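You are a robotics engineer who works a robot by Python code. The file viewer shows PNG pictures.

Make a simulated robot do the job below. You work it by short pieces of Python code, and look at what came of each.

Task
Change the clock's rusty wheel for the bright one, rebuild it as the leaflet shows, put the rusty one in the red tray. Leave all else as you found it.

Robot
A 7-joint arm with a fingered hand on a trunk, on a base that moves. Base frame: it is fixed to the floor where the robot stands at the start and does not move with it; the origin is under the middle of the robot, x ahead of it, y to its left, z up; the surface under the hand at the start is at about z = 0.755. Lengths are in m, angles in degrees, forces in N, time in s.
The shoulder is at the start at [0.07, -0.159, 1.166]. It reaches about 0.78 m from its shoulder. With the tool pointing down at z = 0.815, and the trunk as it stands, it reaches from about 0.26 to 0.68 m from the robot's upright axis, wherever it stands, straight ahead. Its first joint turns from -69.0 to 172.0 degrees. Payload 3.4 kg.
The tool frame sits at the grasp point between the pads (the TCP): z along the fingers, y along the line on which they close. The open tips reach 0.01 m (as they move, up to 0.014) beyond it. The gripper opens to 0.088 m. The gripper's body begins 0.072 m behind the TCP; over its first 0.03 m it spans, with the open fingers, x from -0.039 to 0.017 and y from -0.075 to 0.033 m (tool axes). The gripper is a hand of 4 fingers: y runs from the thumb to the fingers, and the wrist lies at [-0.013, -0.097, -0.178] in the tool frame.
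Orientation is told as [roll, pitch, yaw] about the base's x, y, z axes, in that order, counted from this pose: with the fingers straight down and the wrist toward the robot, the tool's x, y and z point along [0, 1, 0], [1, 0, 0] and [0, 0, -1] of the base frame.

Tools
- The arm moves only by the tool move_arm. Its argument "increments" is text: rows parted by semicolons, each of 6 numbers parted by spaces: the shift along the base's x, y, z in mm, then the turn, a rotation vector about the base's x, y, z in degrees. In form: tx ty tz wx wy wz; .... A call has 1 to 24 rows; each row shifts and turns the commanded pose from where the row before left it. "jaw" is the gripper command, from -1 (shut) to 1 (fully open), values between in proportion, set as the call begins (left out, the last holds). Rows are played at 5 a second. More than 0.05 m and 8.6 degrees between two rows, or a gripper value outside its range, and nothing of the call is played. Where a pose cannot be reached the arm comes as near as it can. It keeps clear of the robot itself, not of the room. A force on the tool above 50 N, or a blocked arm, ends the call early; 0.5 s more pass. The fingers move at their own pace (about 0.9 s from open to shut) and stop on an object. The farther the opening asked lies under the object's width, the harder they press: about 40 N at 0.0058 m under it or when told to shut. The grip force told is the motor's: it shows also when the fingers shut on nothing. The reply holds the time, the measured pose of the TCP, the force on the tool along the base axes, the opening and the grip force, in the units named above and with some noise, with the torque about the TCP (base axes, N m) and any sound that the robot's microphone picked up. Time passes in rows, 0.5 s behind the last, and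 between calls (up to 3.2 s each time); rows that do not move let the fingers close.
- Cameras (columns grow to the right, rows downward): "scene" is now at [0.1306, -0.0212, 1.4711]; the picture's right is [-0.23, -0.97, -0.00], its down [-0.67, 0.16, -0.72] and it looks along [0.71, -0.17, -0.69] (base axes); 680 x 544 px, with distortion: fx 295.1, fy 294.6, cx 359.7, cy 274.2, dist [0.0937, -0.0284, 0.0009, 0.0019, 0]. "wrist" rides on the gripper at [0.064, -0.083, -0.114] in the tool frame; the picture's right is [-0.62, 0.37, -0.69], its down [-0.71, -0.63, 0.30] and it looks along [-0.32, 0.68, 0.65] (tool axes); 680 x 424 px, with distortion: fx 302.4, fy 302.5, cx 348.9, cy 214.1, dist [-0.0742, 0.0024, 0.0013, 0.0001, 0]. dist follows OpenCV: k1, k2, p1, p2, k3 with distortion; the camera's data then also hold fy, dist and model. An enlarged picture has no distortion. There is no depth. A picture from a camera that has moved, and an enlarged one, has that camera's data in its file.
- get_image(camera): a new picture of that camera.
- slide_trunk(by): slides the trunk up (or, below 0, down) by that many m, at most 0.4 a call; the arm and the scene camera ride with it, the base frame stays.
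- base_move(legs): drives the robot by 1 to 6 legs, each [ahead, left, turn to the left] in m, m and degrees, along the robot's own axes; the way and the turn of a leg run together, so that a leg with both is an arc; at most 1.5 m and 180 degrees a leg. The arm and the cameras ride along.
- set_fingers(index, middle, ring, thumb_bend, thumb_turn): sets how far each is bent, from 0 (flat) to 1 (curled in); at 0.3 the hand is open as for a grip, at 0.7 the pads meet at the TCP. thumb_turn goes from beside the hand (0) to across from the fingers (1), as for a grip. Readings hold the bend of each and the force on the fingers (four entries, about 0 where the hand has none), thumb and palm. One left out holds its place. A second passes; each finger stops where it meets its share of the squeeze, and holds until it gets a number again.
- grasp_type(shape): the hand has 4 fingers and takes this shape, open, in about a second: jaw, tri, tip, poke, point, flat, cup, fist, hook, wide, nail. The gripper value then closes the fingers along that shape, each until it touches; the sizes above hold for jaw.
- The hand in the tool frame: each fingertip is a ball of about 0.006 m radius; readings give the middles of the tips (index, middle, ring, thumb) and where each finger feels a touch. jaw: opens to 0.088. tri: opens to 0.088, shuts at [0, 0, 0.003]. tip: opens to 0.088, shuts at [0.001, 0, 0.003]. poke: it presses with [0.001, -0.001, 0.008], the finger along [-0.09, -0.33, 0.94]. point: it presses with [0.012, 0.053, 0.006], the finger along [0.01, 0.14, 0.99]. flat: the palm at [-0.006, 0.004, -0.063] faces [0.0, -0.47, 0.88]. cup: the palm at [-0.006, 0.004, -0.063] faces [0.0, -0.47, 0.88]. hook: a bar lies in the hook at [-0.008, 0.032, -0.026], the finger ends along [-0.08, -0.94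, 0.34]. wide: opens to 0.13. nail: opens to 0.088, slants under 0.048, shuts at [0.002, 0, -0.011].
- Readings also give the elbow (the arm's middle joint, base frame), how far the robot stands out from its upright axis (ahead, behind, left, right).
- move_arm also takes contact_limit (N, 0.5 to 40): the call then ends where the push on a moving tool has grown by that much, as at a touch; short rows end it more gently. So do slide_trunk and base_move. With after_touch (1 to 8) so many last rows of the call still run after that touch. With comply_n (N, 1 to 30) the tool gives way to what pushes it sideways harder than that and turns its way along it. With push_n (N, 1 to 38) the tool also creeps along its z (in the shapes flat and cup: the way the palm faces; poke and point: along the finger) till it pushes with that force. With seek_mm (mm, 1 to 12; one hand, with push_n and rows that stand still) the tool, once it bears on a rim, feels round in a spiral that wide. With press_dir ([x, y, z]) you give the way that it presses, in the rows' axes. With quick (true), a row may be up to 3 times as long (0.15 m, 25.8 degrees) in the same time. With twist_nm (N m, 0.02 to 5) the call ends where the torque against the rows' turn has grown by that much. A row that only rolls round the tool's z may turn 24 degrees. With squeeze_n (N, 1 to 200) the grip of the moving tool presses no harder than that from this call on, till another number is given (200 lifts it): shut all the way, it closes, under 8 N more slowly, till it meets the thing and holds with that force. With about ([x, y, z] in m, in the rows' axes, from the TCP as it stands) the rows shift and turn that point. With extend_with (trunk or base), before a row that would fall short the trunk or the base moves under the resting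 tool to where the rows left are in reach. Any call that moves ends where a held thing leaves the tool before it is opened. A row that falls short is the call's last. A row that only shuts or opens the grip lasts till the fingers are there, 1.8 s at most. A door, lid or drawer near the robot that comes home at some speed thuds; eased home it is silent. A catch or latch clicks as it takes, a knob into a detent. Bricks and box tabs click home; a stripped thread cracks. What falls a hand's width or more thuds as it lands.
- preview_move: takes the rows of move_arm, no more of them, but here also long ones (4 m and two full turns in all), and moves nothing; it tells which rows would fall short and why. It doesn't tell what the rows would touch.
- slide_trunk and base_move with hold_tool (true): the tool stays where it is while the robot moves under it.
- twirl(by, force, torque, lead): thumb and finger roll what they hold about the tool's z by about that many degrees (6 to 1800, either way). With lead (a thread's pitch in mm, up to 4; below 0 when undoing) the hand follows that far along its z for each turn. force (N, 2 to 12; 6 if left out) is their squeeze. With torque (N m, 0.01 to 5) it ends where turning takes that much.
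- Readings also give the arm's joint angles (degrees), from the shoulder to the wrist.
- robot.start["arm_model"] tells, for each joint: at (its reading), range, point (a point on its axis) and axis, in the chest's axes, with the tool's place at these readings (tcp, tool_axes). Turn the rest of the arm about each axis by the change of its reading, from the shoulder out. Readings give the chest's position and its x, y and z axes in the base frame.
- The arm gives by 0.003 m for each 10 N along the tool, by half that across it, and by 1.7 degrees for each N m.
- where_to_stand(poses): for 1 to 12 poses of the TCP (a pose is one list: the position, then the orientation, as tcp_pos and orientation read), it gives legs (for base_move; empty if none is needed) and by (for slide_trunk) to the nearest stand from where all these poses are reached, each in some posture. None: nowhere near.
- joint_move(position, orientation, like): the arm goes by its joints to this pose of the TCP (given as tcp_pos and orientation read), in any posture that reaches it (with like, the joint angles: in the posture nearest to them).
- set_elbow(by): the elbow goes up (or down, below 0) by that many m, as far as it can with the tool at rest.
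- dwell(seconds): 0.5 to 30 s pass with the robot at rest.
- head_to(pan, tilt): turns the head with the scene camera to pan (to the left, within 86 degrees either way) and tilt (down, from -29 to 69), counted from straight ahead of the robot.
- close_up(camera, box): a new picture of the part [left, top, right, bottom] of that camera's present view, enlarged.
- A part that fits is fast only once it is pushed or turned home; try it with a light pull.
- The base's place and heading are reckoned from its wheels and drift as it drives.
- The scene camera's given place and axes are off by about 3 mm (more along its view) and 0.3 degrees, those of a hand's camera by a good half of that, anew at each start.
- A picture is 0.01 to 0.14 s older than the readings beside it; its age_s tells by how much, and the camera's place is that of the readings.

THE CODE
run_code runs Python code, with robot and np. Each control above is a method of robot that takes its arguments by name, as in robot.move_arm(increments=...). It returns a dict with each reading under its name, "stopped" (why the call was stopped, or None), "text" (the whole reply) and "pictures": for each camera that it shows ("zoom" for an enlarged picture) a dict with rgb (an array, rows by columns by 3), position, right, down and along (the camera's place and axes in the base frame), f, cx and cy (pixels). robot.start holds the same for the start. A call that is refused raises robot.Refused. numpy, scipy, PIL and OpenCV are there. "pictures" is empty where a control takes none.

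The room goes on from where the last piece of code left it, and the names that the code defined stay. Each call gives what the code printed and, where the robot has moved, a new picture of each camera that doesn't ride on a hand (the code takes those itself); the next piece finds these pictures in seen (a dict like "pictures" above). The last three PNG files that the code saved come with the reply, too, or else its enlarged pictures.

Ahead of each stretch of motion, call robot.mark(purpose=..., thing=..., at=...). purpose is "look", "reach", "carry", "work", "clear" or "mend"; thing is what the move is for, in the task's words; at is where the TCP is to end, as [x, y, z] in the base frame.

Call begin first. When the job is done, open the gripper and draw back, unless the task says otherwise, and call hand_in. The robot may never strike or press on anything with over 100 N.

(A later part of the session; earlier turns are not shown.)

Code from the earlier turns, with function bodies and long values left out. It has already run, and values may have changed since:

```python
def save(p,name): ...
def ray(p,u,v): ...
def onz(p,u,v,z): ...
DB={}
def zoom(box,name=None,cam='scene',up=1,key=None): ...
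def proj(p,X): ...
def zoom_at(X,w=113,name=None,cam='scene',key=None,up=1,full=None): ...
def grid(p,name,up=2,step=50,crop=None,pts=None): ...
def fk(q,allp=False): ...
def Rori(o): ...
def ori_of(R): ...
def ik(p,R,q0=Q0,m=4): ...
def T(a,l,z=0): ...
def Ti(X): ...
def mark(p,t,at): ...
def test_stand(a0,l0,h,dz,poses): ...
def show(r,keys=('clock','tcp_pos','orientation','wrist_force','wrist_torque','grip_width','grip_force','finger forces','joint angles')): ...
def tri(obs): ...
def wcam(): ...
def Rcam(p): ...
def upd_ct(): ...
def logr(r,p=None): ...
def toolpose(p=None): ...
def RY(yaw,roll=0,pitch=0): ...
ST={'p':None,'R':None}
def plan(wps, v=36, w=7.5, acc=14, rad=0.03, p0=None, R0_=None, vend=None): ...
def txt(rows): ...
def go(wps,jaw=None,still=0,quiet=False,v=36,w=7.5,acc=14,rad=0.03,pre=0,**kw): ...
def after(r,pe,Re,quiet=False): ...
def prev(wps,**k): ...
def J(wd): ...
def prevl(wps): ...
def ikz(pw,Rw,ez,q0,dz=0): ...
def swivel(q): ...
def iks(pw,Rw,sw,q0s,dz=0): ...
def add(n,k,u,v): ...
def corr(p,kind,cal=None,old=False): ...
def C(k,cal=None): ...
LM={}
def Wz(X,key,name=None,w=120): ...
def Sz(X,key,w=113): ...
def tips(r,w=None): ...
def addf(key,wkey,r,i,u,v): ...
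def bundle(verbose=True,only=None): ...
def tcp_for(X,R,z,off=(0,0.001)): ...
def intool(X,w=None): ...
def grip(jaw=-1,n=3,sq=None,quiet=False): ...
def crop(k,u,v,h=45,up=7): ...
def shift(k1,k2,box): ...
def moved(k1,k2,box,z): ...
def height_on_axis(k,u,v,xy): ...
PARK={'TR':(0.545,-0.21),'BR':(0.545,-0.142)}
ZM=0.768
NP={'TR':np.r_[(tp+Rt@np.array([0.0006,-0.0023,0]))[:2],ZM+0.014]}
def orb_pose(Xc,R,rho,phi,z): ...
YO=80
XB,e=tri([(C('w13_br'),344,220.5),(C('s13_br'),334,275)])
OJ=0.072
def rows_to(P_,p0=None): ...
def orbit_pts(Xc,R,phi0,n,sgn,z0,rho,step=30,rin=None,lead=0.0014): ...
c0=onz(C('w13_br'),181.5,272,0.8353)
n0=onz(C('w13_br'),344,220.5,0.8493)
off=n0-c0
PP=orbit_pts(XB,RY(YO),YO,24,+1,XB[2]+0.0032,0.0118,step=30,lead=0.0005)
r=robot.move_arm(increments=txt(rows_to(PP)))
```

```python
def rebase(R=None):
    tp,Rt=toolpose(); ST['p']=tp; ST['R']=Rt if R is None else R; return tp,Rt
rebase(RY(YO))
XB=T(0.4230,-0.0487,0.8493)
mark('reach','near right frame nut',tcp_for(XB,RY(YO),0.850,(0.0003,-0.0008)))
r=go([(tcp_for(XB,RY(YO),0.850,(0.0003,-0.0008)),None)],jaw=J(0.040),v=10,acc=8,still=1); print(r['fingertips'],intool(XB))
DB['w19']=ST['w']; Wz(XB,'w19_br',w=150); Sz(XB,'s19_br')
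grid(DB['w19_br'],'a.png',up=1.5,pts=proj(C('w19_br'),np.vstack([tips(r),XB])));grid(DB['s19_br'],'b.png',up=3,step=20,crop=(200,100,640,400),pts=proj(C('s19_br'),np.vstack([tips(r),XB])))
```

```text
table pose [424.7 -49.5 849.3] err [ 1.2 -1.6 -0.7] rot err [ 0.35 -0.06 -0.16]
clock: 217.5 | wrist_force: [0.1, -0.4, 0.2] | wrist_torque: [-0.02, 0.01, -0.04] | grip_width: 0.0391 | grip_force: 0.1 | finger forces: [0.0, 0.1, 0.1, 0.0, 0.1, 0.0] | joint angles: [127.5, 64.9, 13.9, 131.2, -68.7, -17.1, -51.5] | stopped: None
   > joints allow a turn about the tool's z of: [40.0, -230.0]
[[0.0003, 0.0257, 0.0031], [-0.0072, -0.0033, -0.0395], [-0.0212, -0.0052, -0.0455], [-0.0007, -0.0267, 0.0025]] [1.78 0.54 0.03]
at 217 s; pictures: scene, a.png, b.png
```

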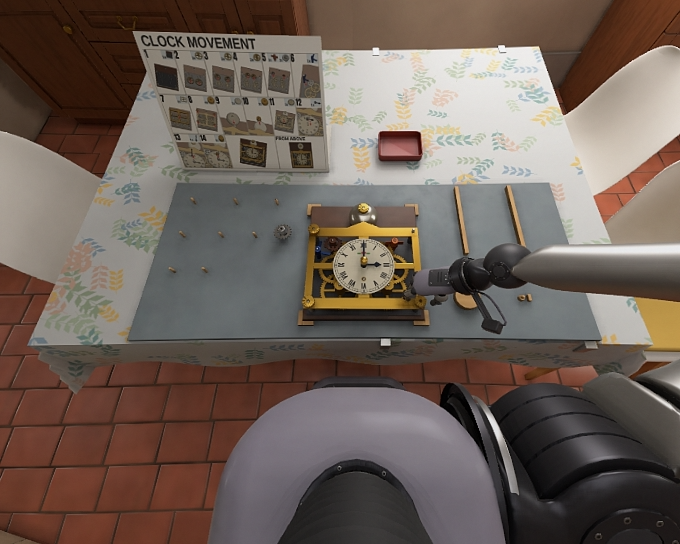

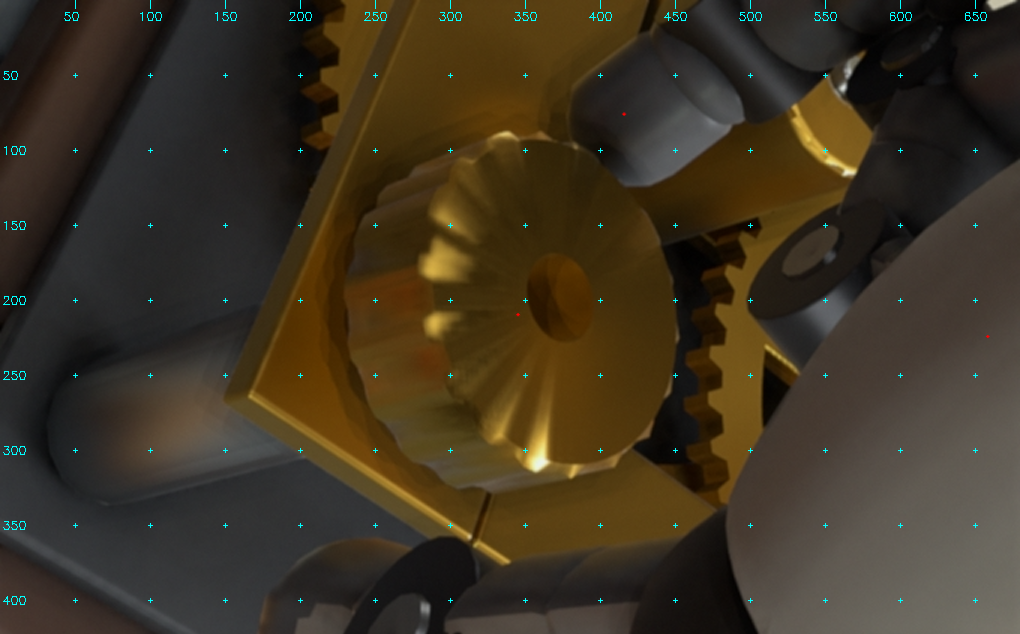

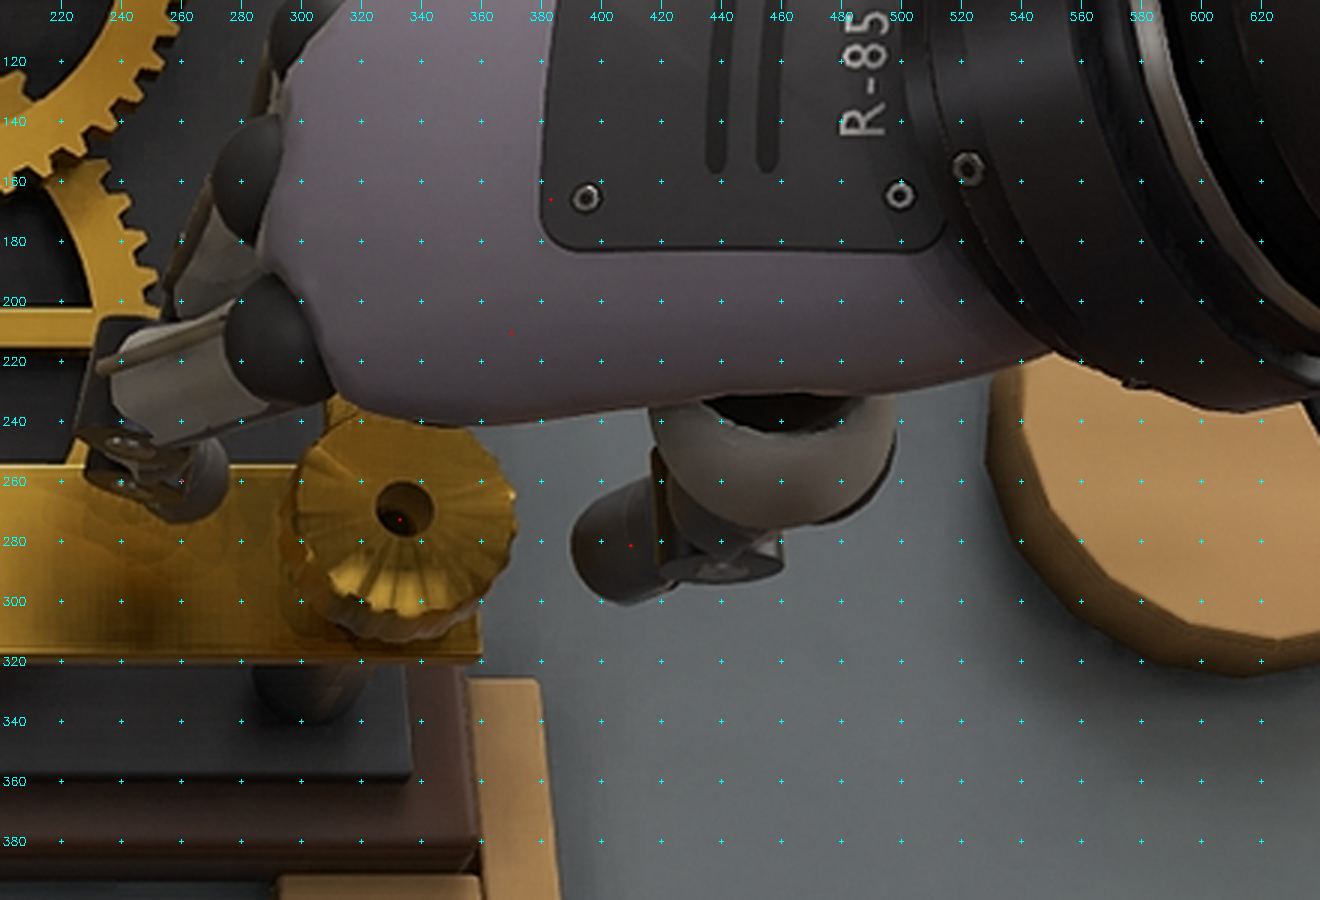

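```python
r=grip(-1,2,7)
rebase(RY(YO))
mark('carry','near right frame nut',T(*PARK['BR'],0.778))
r=go([(ST['p']+[0,0,0.014],None)],v=5,acc=5,contact_limit=4)
tp,Rt=toolpose(); Wz(tp,'w20_n',w=150); grid(DB['w20_n'],'a.png',up=1.5)
```

```text
table pose [424.6 -49.5 849.1] err [ 1.2 -1.6 -0.9] rot err [ 0.35 -0.05 -0.15]
clock: 219.5 | wrist_force: [0.6, 0.0, 0.0] | wrist_torque: [-0.02, 0.01, -0.03] | grip_width: 0.0212 | grip_force: 7.1 | finger forces: [6.9, 0.0, 0.0, 0.0, 6.8, 0.0] | joint angles: [127.4, 64.9, 13.9, 131.2, -68.7, -17.0, -51.5] | stopped: None
   > mean force: [-0.19, 0.02, 0.05]
   > touch: [[0.0002, 0.0129, 0.0027], -, -, [0.0, -0.0106, 0.0022]]
   > joints allow a turn about the tool's z of: [40.0, -230.0]
   tips [[-0.0005, 0.0166, 0.002], [-0.0074, -0.0026, -0.0474], [-0.0207, -0.0061, -0.0518], [0.0, -0.0157, 0.0027]]
table pose [424.7 -49.3 864.1] err [0.1 0.2 1. ] rot err [ 0.4  -0.06 -0.22]
clock: 220.8 | wrist_force: [0.6, -1.7, -0.4] | wrist_torque: [-0.03, -0.01, 0.0] | grip_width: 0.0212 | grip_force: 6.9 | finger forces: [6.8, 0.1, 0.0, 0.0, 6.8, 0.0] | joint angles: [132.3, 66.2, 11.9, 132.7, -68.4, -19.5, -50.8] | stopped: None
   > touch: [[0.0008, 0.0128, 0.0027], -, -, [0.0004, -0.0114, 0.002]]
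   > joints allow a turn about the tool's z of: [10.0, -230.0]
at 221 s; pictures: scene, a.png
```

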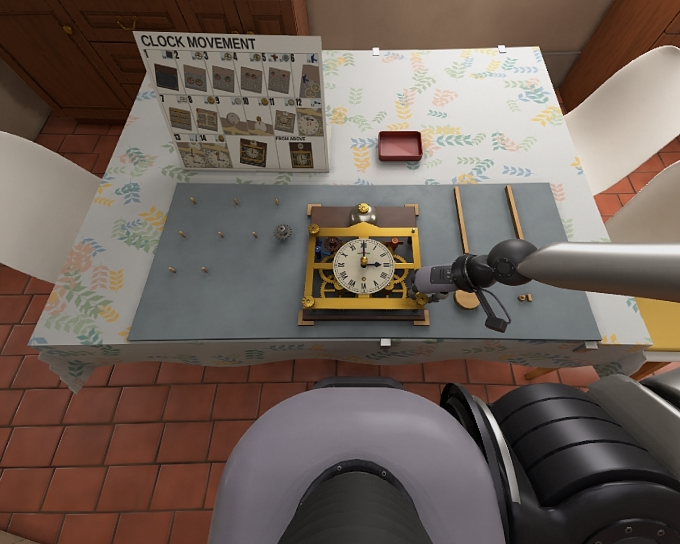

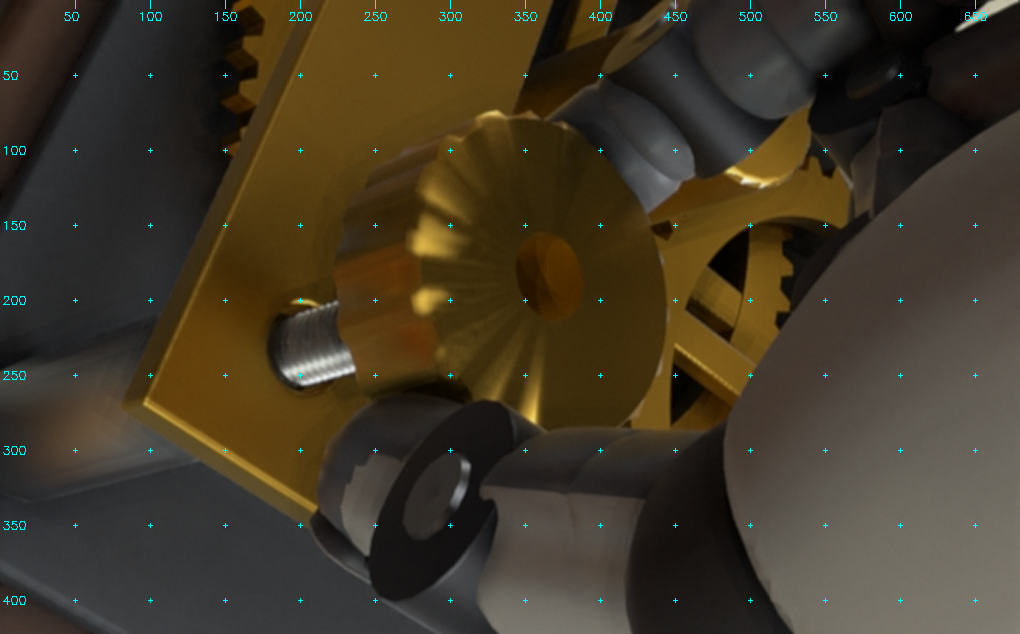

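```python
DB['w20']=ST['w']
def setdown(zc,limit=2.5,over=0.005):
    r=go([(np.r_[ST['p'][:2],zc-over],None)],v=3.5,acc=3.5,still=1,contact_limit=limit); return r
r=go([(T(0.44,-0.075,0.876),None),(T(0.535,-0.142,0.85),RY(72)),(T(*PARK['BR'],0.786),RY(70))],v=30,acc=10)
r=setdown(0.778)
tp,Rt=toolpose(); DB['w21']=ST['w']; Wz(tp,'w21_n',w=150); grid(DB['w21_n'],'a.png',up=1.5)
```

```text
table pose [ 544.7 -141.4  784.6] err [-0.3  0.6 -1.4] rot err [0.01 0.1  0.07]
clock: 223.2 | wrist_force: [0.9, 0.5, -0.1] | wrist_torque: [0.01, 0.05, 0.02] | grip_width: 0.0198 | grip_force: 7.1 | finger forces: [6.4, 0.0, 0.0, 0.1, 6.5, 0.0] | joint angles: [97.9, 62.3, 39.0, 94.1, -32.2, -27.8, -87.7] | stopped: None
   > touch: [[-0.0007, 0.0121, 0.0031], -, -, [-0.0001, -0.0112, 0.0031]]
   > joints allow a turn about the tool's z of: [360.0, -140.0]
table pose [ 545.4 -141.1  776.9] err [0.4 0.9 3.9] rot err [-0.    0.16  0.19]
clock: 224.7 | wrist_force: [-0.3, -0.6, -0.5] | wrist_torque: [-0.01, 0.03, -0.02] | grip_width: 0.0198 | grip_force: 7.6 | finger forces: [6.4, 0.0, 0.0, 0.1, 6.7, 0.0] | joint angles: [95.9, 61.7, 40.0, 92.9, -31.2, -27.4, -89.0] | stopped: stopped in row 5: the force on the tool changed by as much as was asked; the commanded pose now lies on the row's line, as far along as the tool got
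   > touch: [[-0.0001, 0.0126, 0.0033], -, -, [-0.0005, -0.0118, 0.0028]]
   > joints allow a turn about the tool's z of: [360.0, -140.0]
   > stopped in row 5: the force on the tool changed by as much as was asked; the commanded pose now lies on the row's line, as far along as the tool got
at 225 s; pictures: scene, a.png
```

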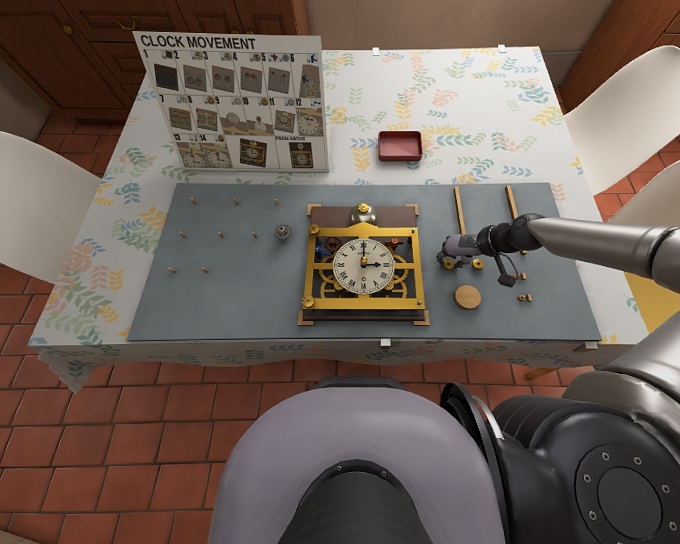

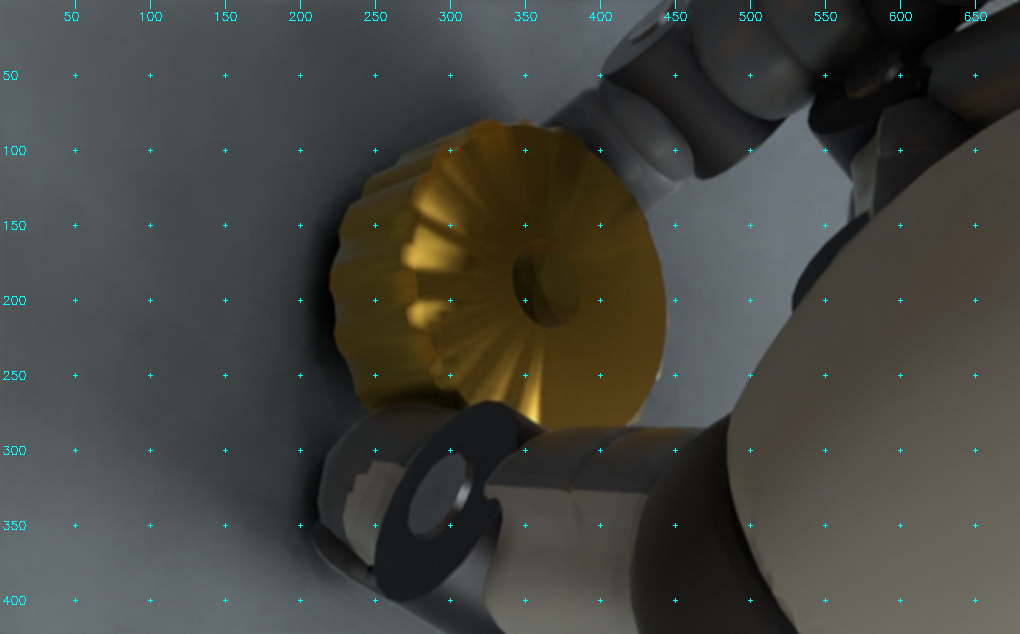

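```python
tp,Rt=rebase()
NP['BR']=np.r_[(tp+Rt@np.array([0.0005,0.0005,0]))[:2],ZM+0.014]
mark('clear','near right frame nut',tp+[0,0,0.04])
r=go([(tp+[0,0,0.03],RY(70))],jaw=J(0.040),pre=2,v=20,acc=10,quiet=True)
XL=LM['nutTL']+T(-0.0006,-0.0011,0.002)
YO=88
mark('reach','far left frame nut',orb_pose(XL,RY(YO),0.025,YO,0.848))
wps=[(T(0.555,-0.13,0.89),RY(72)),(orb_pose(XL,RY(YO),0.025,YO,0.885),RY(YO)),(orb_pose(XL,RY(YO),0.025,YO,0.860),RY(YO))]
prev(wps)
r=go(wps,jaw=J(OJ),v=36,acc=12,still=1); print(r['fingertips'])
DB['w22']=ST['w']; Wz(XL,'w22_tl',w=150); Sz(XL,'s22_tl'); Sz((NP['TR']+NP['BR'])/2,'s22_pk')
Wz(LM['rustypin']-[0,0,0.012],'w22_rusty',w=220)
grid(DB['w22_tl'],'a.png',pts=proj(C('w22_tl'),np.vstack([tips(r),XL])));grid(DB['s22_tl'],'b.png',up=3,step=20,crop=(200,100,640,400),pts=proj(C('s22_tl'),np.vstack([tips(r),XL])));grid(DB['w22_rusty'],'c.png',pts=proj(C('w22_rusty'),np.array(list(LM.values()))))
```

```text
14 every row is in reach
fingertips at the last pose, as now bent (base frame): [[0.631, 0.078, 0.857], [0.632, 0.048, 0.9], [0.644, 0.042, 0.906], [0.619, 0.028, 0.857]]
table pose [604.1 168.5 860.8] err [-0.8 -1.4  0.8] rot err [ 0.2  -0.17 -0.35]
clock: 231.7 | wrist_force: [0.2, 0.2, 0.4] | wrist_torque: [-0.01, 0.0, -0.02] | grip_width: 0.0728 | grip_force: 0.0 | finger forces: [0.0, 0.0, 0.1, 0.1, 0.0, 0.0] | joint angles: [100.3, 13.3, 49.0, 80.4, -29.2, -27.6, -63.1] | stopped: None
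   > joints allow a turn about the tool's z of: [50.0, -70.0]
[[-0.0007, 0.0416, 0.0027], [-0.0084, -0.0032, -0.0398], [-0.0205, -0.0059, -0.0463], [-0.0001, -0.0432, 0.0029]]
at 232 s; pictures: scene, a.png, b.png, c.png
```

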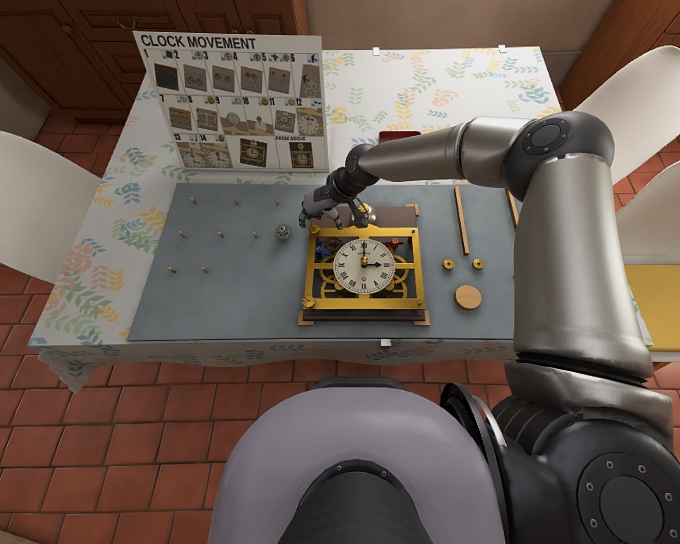

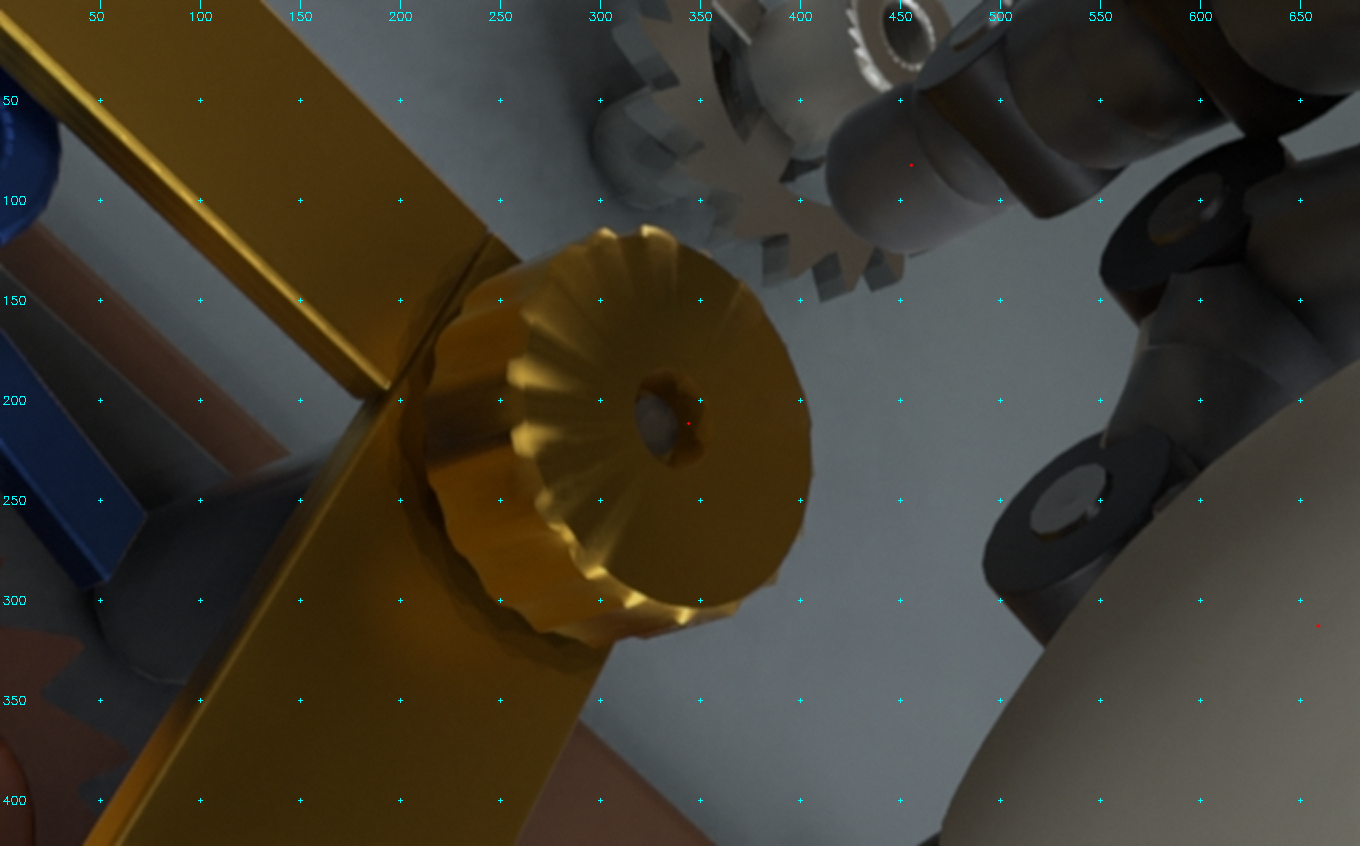

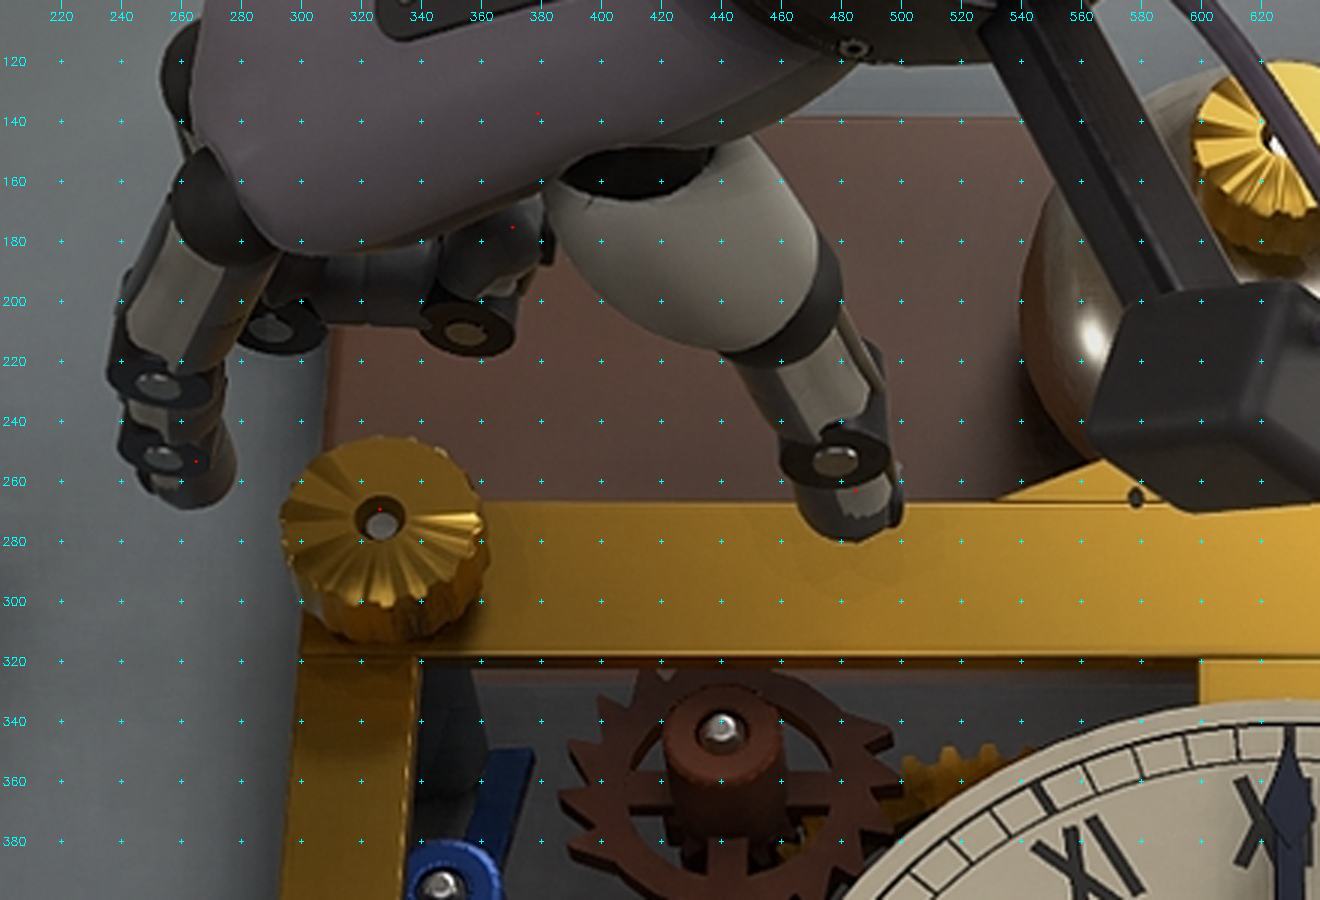

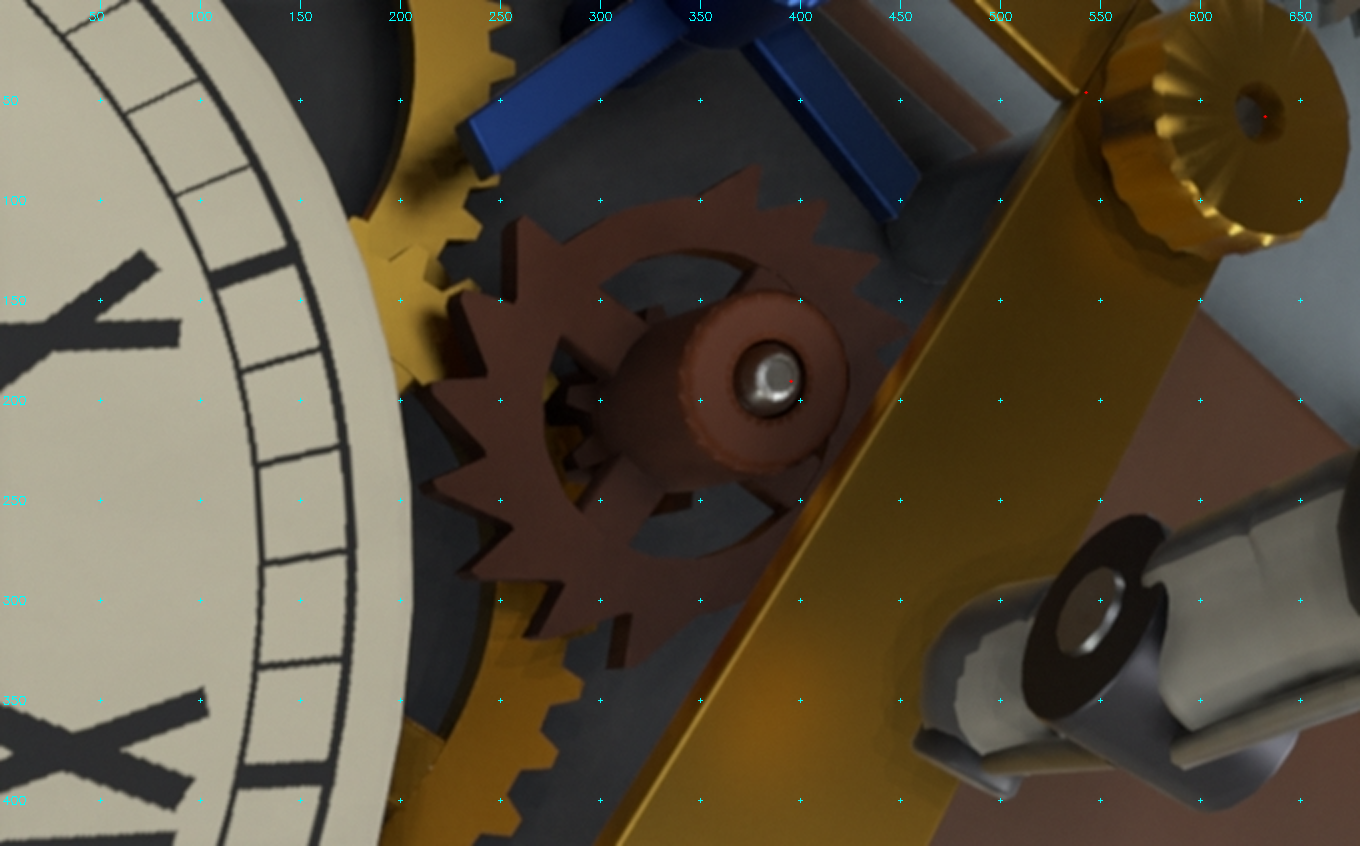

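```python
XL,e=tri([(C('w22_tl'),334.5,208.5),(C('s22_tl'),326.3,271.7)]); print(Ti(XL)*1000,e)
def spin_start(Xc,yaw,z,sgn,n=21,rho=0.012):
    rebase(RY(yaw)); zz=ST['p'][2]
    P1=[orb_pose(Xc,RY(yaw),0.024,yaw,zz+(z-zz)*f) for f in (0.4,0.8,1.0)]
    P2=orbit_pts(Xc,RY(yaw),yaw,n,sgn,z,rho,step=720/n if n>18 else 540/n,rin=0.022,lead=0.0005)
    PP=np.vstack([P1,P2]); r=robot.move_arm(increments=txt(rows_to(PP))); after(r,PP[-1],RY(yaw)); return r
def spin(Xc,yaw,z,sgn,n=24,rho=0.012):
    # z is the wanted measured height
    dz=z-toolpose()[0][2]
    PP=orbit_pts(Xc,RY(yaw),yaw,n,sgn,ST['p'][2]+dz,rho,step=30,lead=0.0005)
    r=robot.move_arm(increments=txt(rows_to(PP))); after(r,PP[-1],RY(yaw)); return r
def look(X,n,tag,cw=150):
    DB['w%d'%n]=ST['w']; Wz(X,'w%d_%s'%(n,tag),w=cw); Sz(X,'s%d_%s'%(n,tag)); r=ST['last']
    grid(DB['w%d_%s'%(n,tag)],'a.png',up=1.5,pts=proj(C('w%d_%s'%(n,tag)),np.vstack([tips(r),X])));grid(DB['s%d_%s'%(n,tag)],'b.png',up=3,step=20,crop=(180,130,520,400),pts=proj(C('s%d_%s'%(n,tag)),np.vstack([tips(r),X])))
mark('work','far left frame nut',orb_pose(XL,RY(YO),0.012,YO,0.848))
spin_start(XL,YO,XL[2]-0.0012,+1)
spin(XL,YO,XL[2]+0.0002,+1)
look(XL,23,'tl')
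```

```text
[604.43837236 187.6060612  848.2202883 ] [np.float64(0.16), np.float64(0.16)]
table pose [604.  159.1 847.4] err [ 0.3  2.3 -0.6] rot err [ 0.34 -0.23 -0.3 ]
clock: 237.0 | wrist_force: [1.9, 3.3, 1.8] | wrist_torque: [0.07, 0.01, -0.03] | grip_width: 0.0773 | grip_force: 0.1 | finger forces: [3.2, 0.0, 0.0, 0.0, 0.1, 0.0] | joint angles: [98.0, 15.3, 49.8, 80.4, -31.6, -27.4, -63.7] | stopped: None
   > touch: [[0.0025, 0.0408, -0.0018], -, -, -]
   > joints allow a turn about the tool's z of: [60.0, -70.0]
table pose [602.5 159.3 848.8] err [-1.1  2.5 -1.2] rot err [ 0.17 -0.19 -0.37]
clock: 242.5 | wrist_force: [0.5, 2.6, 1.1] | wrist_torque: [0.01, -0.03, -0.01] | grip_width: 0.074 | grip_force: 0.0 | finger forces: [2.7, 0.0, 0.0, 0.0, 0.0, 0.0] | joint angles: [98.4, 15.2, 49.4, 80.7, -31.0, -27.3, -64.0] | stopped: None
   > touch: [[-0.0003, 0.0424, -0.0017], -, -, -]
   > joints allow a turn about the tool's z of: [60.0, -70.0]
at 242 s; pictures: scene, a.png, b.png
```

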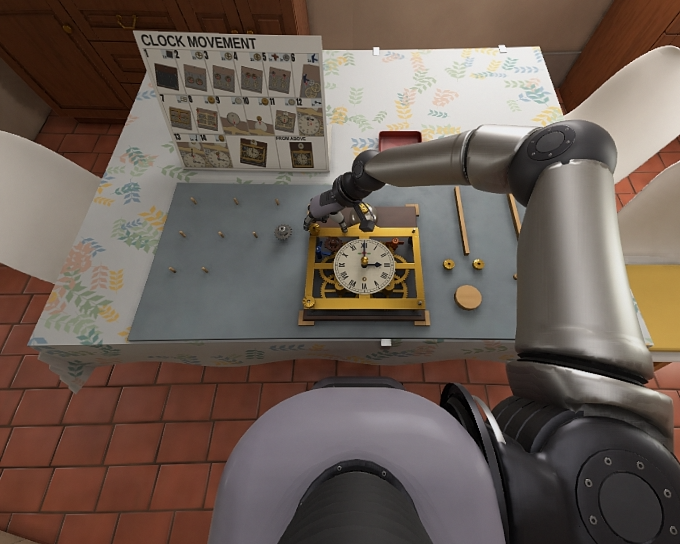

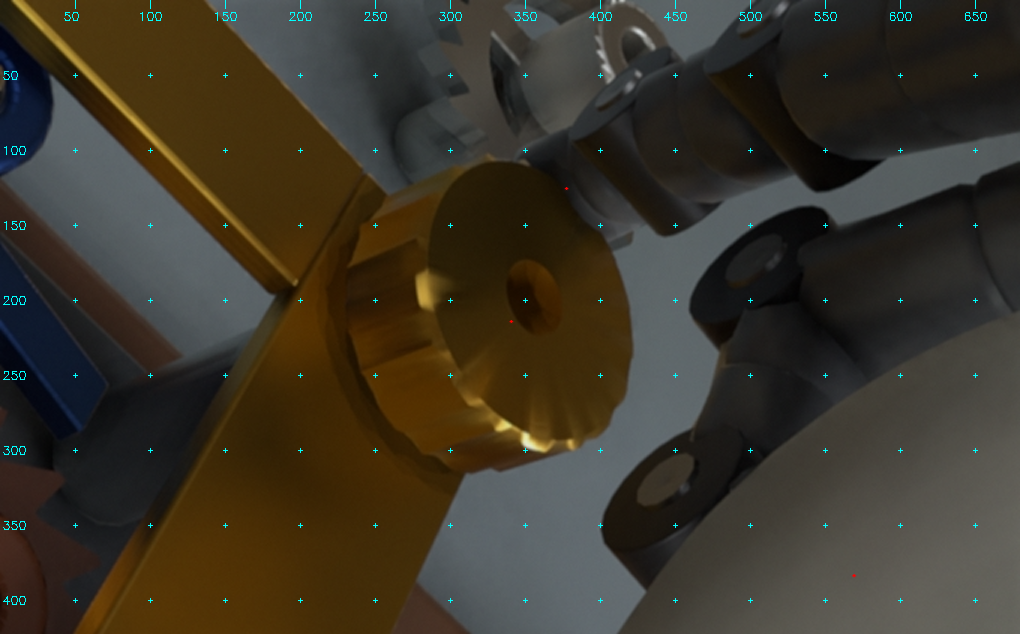

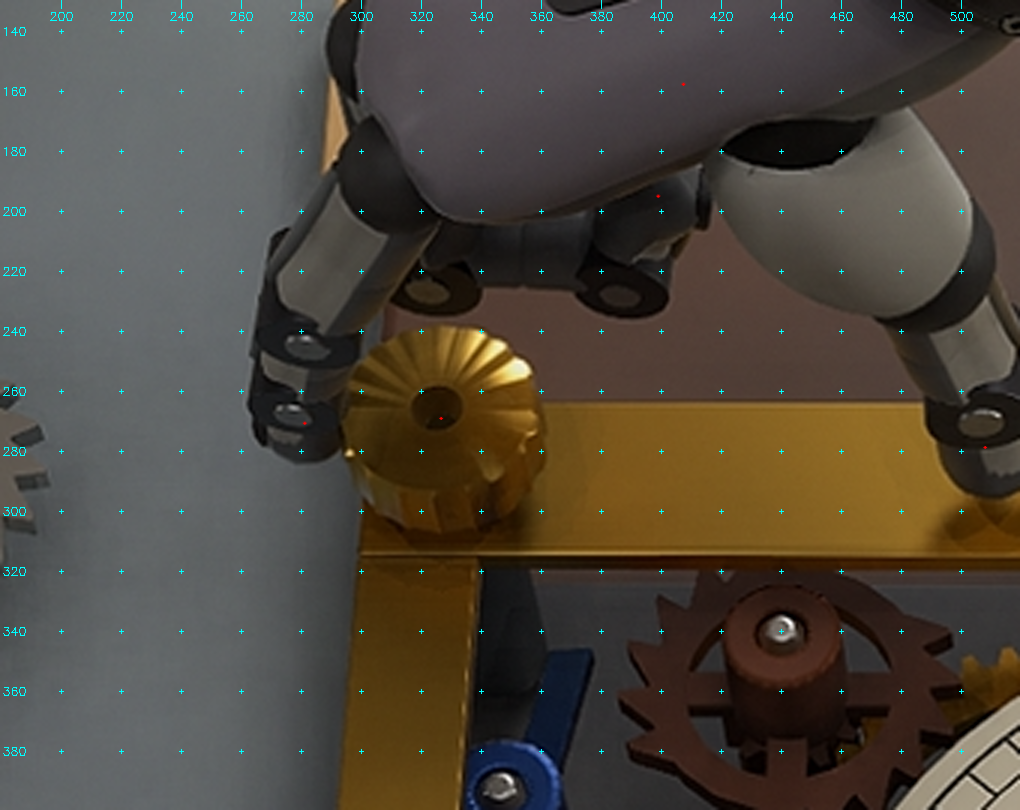

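```python
c0=onz(C('w22_tl'),195,194,0.8343); n0=onz(C('w22_tl'),334.5,208.5,0.8483); off=n0-c0; print(Ti(off)*1000)
cc=onz(C('w23_tl'),196.5,190.5,0.8343); print(height_on_axis('w23_tl',355.5,197,cc+off),Ti(cc+off)*1000)
```

```text
[11.99053928  3.61987843 14.        ]
(np.float64(851.4381928467087), np.float64(0.09752057479886117)) [603.48509701 188.45659721 848.3       ]
at 242 s; pictures: none, as the robot has not moved
```

```python
spin(XL,YO,XL[2]+0.0015,+1)
look(XL,24,'tl')
```

```text
table pose [603.5 159.3 847.3] err [-0.1  2.5 -4.7] rot err [ 0.21 -0.15 -0.31]
clock: 247.9 | wrist_force: [2.0, 1.6, 1.0] | wrist_torque: [-0.03, -0.03, -0.07] | grip_width: 0.0713 | grip_force: 0.0 | finger forces: [1.8, 0.1, 0.1, 0.0, 0.1, 0.1] | joint angles: [98.5, 15.1, 49.2, 80.5, -30.5, -27.3, -64.4] | stopped: None
   > touch: [[0.0017, 0.0421, -0.0028], -, -, -]
   > joints allow a turn about the tool's z of: [60.0, -70.0]
at 248 s; pictures: scene, a.png, b.png
```

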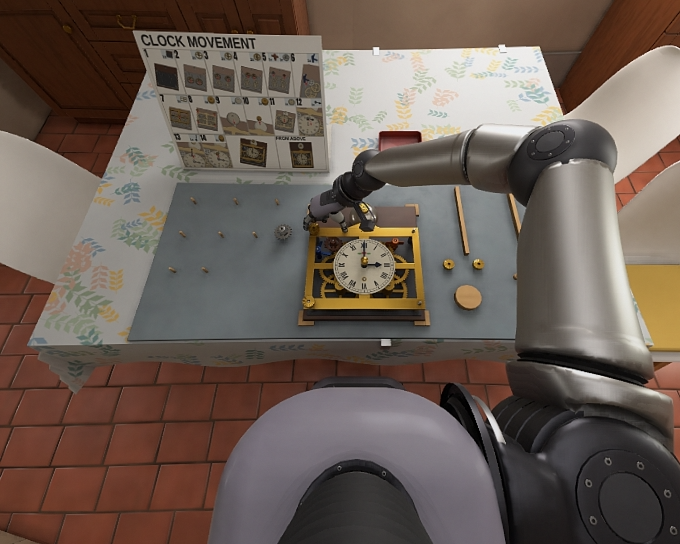

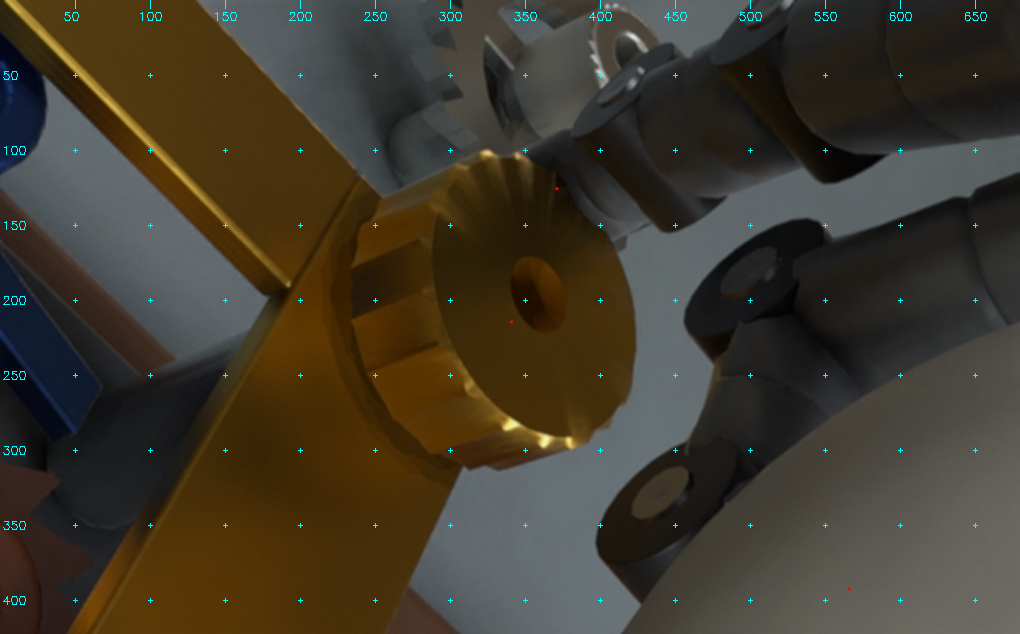

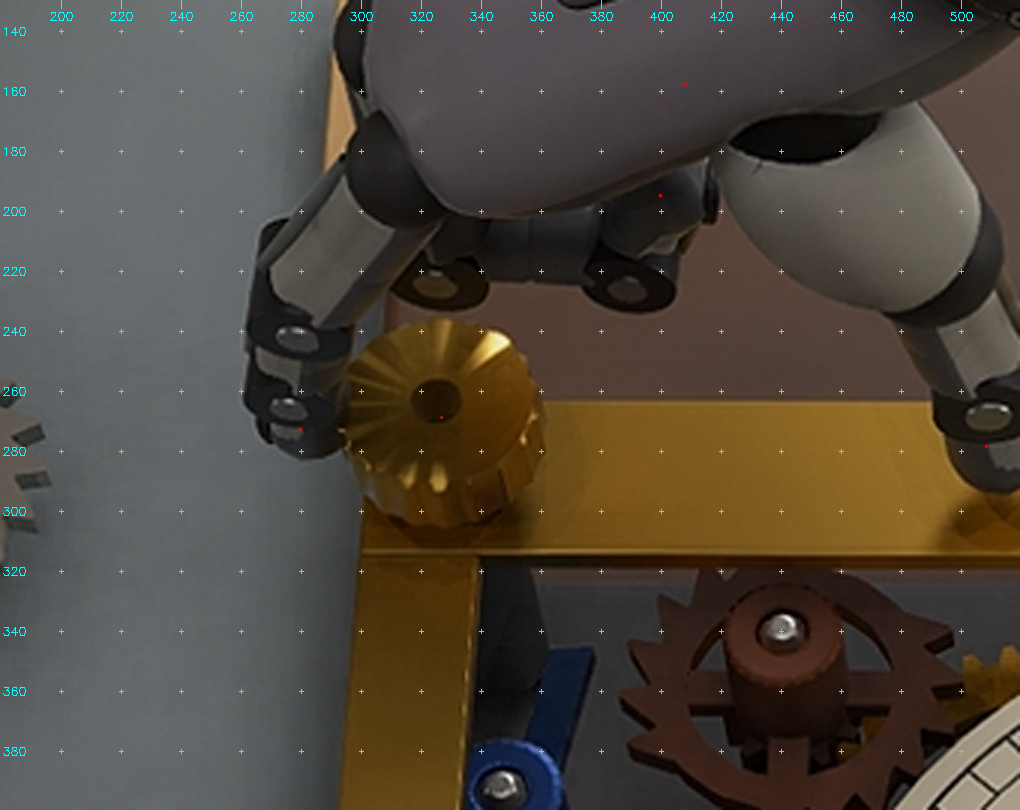

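```python
spin(XL,YO,XL[2]+0.0015,+1,n=12,rho=0.0115)
look(XL,25,'tl')
```

```text
table pose [603.2 158.9 852.8] err [-0.4  2.6 -2.2] rot err [ 0.26 -0.26 -0.44]
clock: 251.0 | wrist_force: [1.0, 2.8, 0.7] | wrist_torque: [0.04, -0.01, 0.0] | grip_width: 0.0737 | grip_force: 0.1 | finger forces: [3.5, 0.0, 0.1, 0.1, 0.0, 0.0] | joint angles: [99.3, 15.3, 48.9, 81.3, -30.2, -27.3, -64.2] | stopped: None
   > touch: [[0.0012, 0.041, 0.0035], -, -, -]
   > joints allow a turn about the tool's z of: [60.0, -70.0]
at 251 s; pictures: scene, a.png, b.png
```

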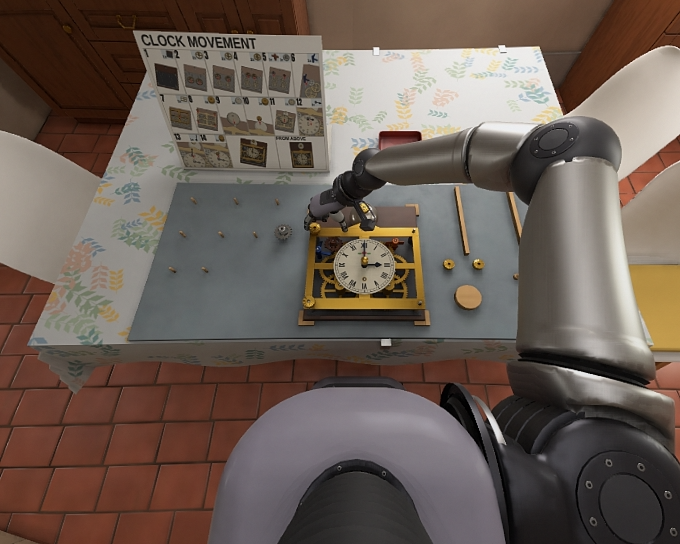

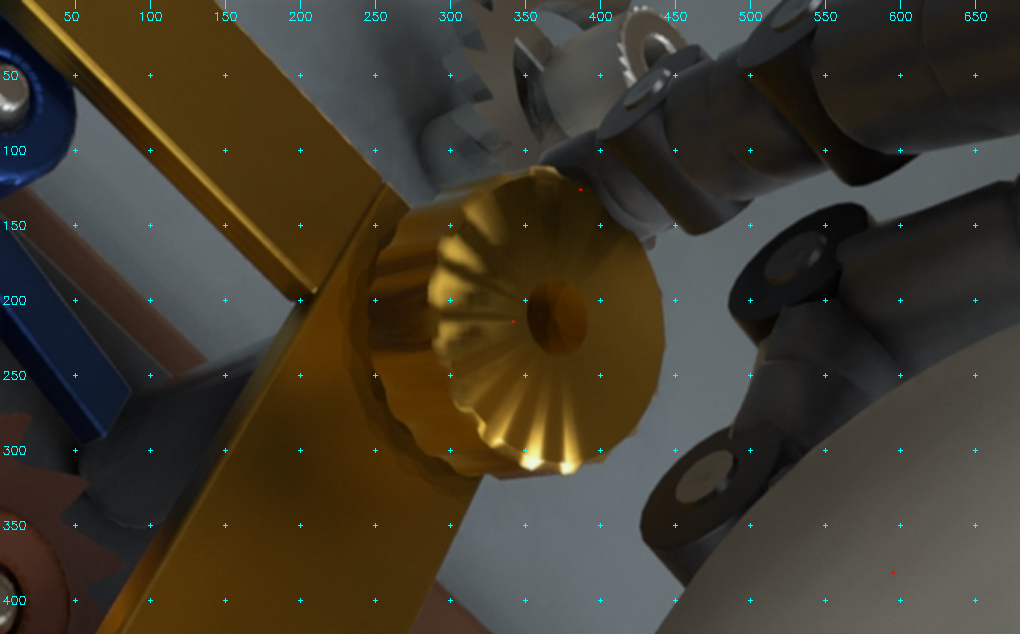

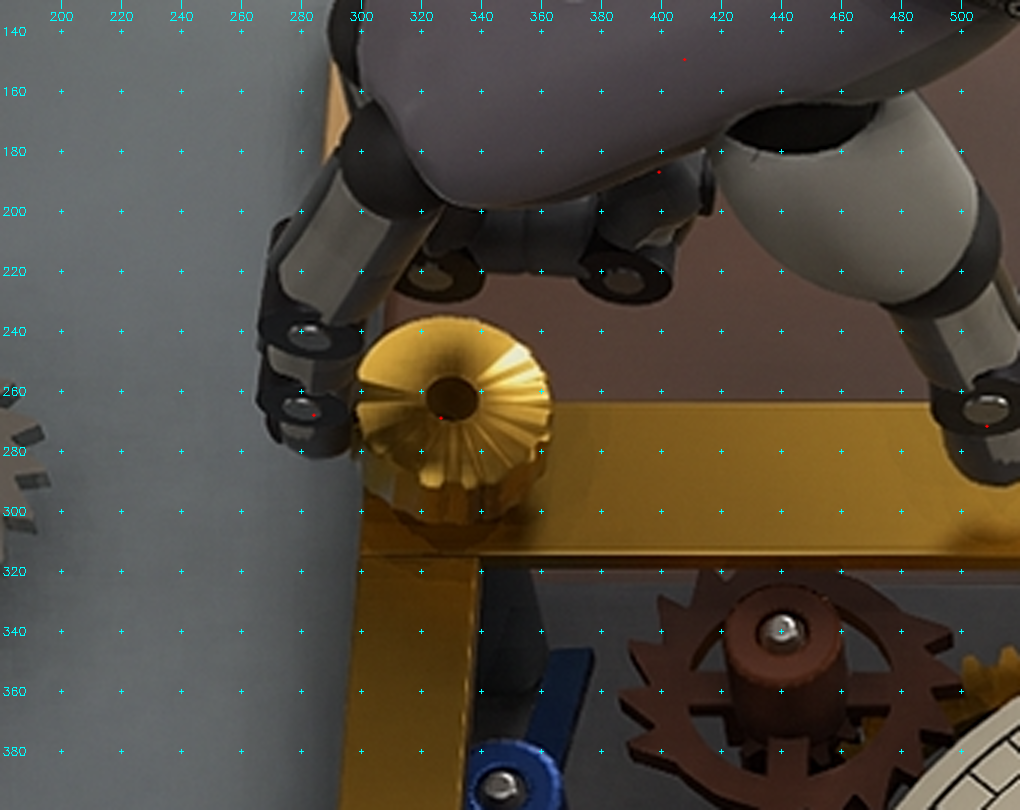

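```python
rebase(RY(YO))
pt=tcp_for(XL,RY(YO),0.8495,(0.0,-0.0003))
mark('reach','far left frame nut',pt)
r=go([(pt,None)],jaw=J(0.040),v=10,acc=8,still=1); print(intool(XL))
assert np.abs(intool(XL)[:2]).max()<2.6
r=grip(-1,2,7)
rebase(RY(YO))
PARK.update(TL=(0.525,0.305),BL=(0.455,0.305))
mark('carry','far left frame nut',T(*PARK['TL'],0.778))
r=go([(ST['p']+[0,0,0.014],None)],v=5,acc=5,contact_limit=4)
tp,Rt=toolpose(); DB['w26']=ST['w']; Wz(tp,'w26_n',w=150); grid(DB['w26_n'],'a.png',up=1.5)
wps=[(T(0.595,0.215,0.876),None),(T(0.53,0.305,0.855),RY(75)),(T(*PARK['TL'],0.787),RY(72))]
prev(wps,v=30,acc=10)
```

```text
table pose [604.7 184.9 848.7] err [ 0.2 -3.  -0.8] rot err [ 0.19 -0.26 -0.26]
clock: 252.8 | wrist_force: [0.3, -1.2, 0.7] | wrist_torque: [-0.04, 0.02, 0.01] | grip_width: 0.0381 | grip_force: 0.2 | finger forces: [0.0, 0.0, 0.0, 0.0, 0.0, 0.0] | joint angles: [97.9, 10.2, 49.4, 77.1, -29.5, -27.1, -62.5] | stopped: None
   > joints allow a turn about the tool's z of: [50.0, -60.0]
[0.36 2.71 0.48]
Traceback (most recent call last):
  File "code59", line 5, in <module>
    assert np.abs(intool(XL)[:2]).max()<2.6
           ^^^^^^^^^^^^^^^^^^^^^^^^^^^^^^^^
AssertionError
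at 253 s; pictures: scene
```

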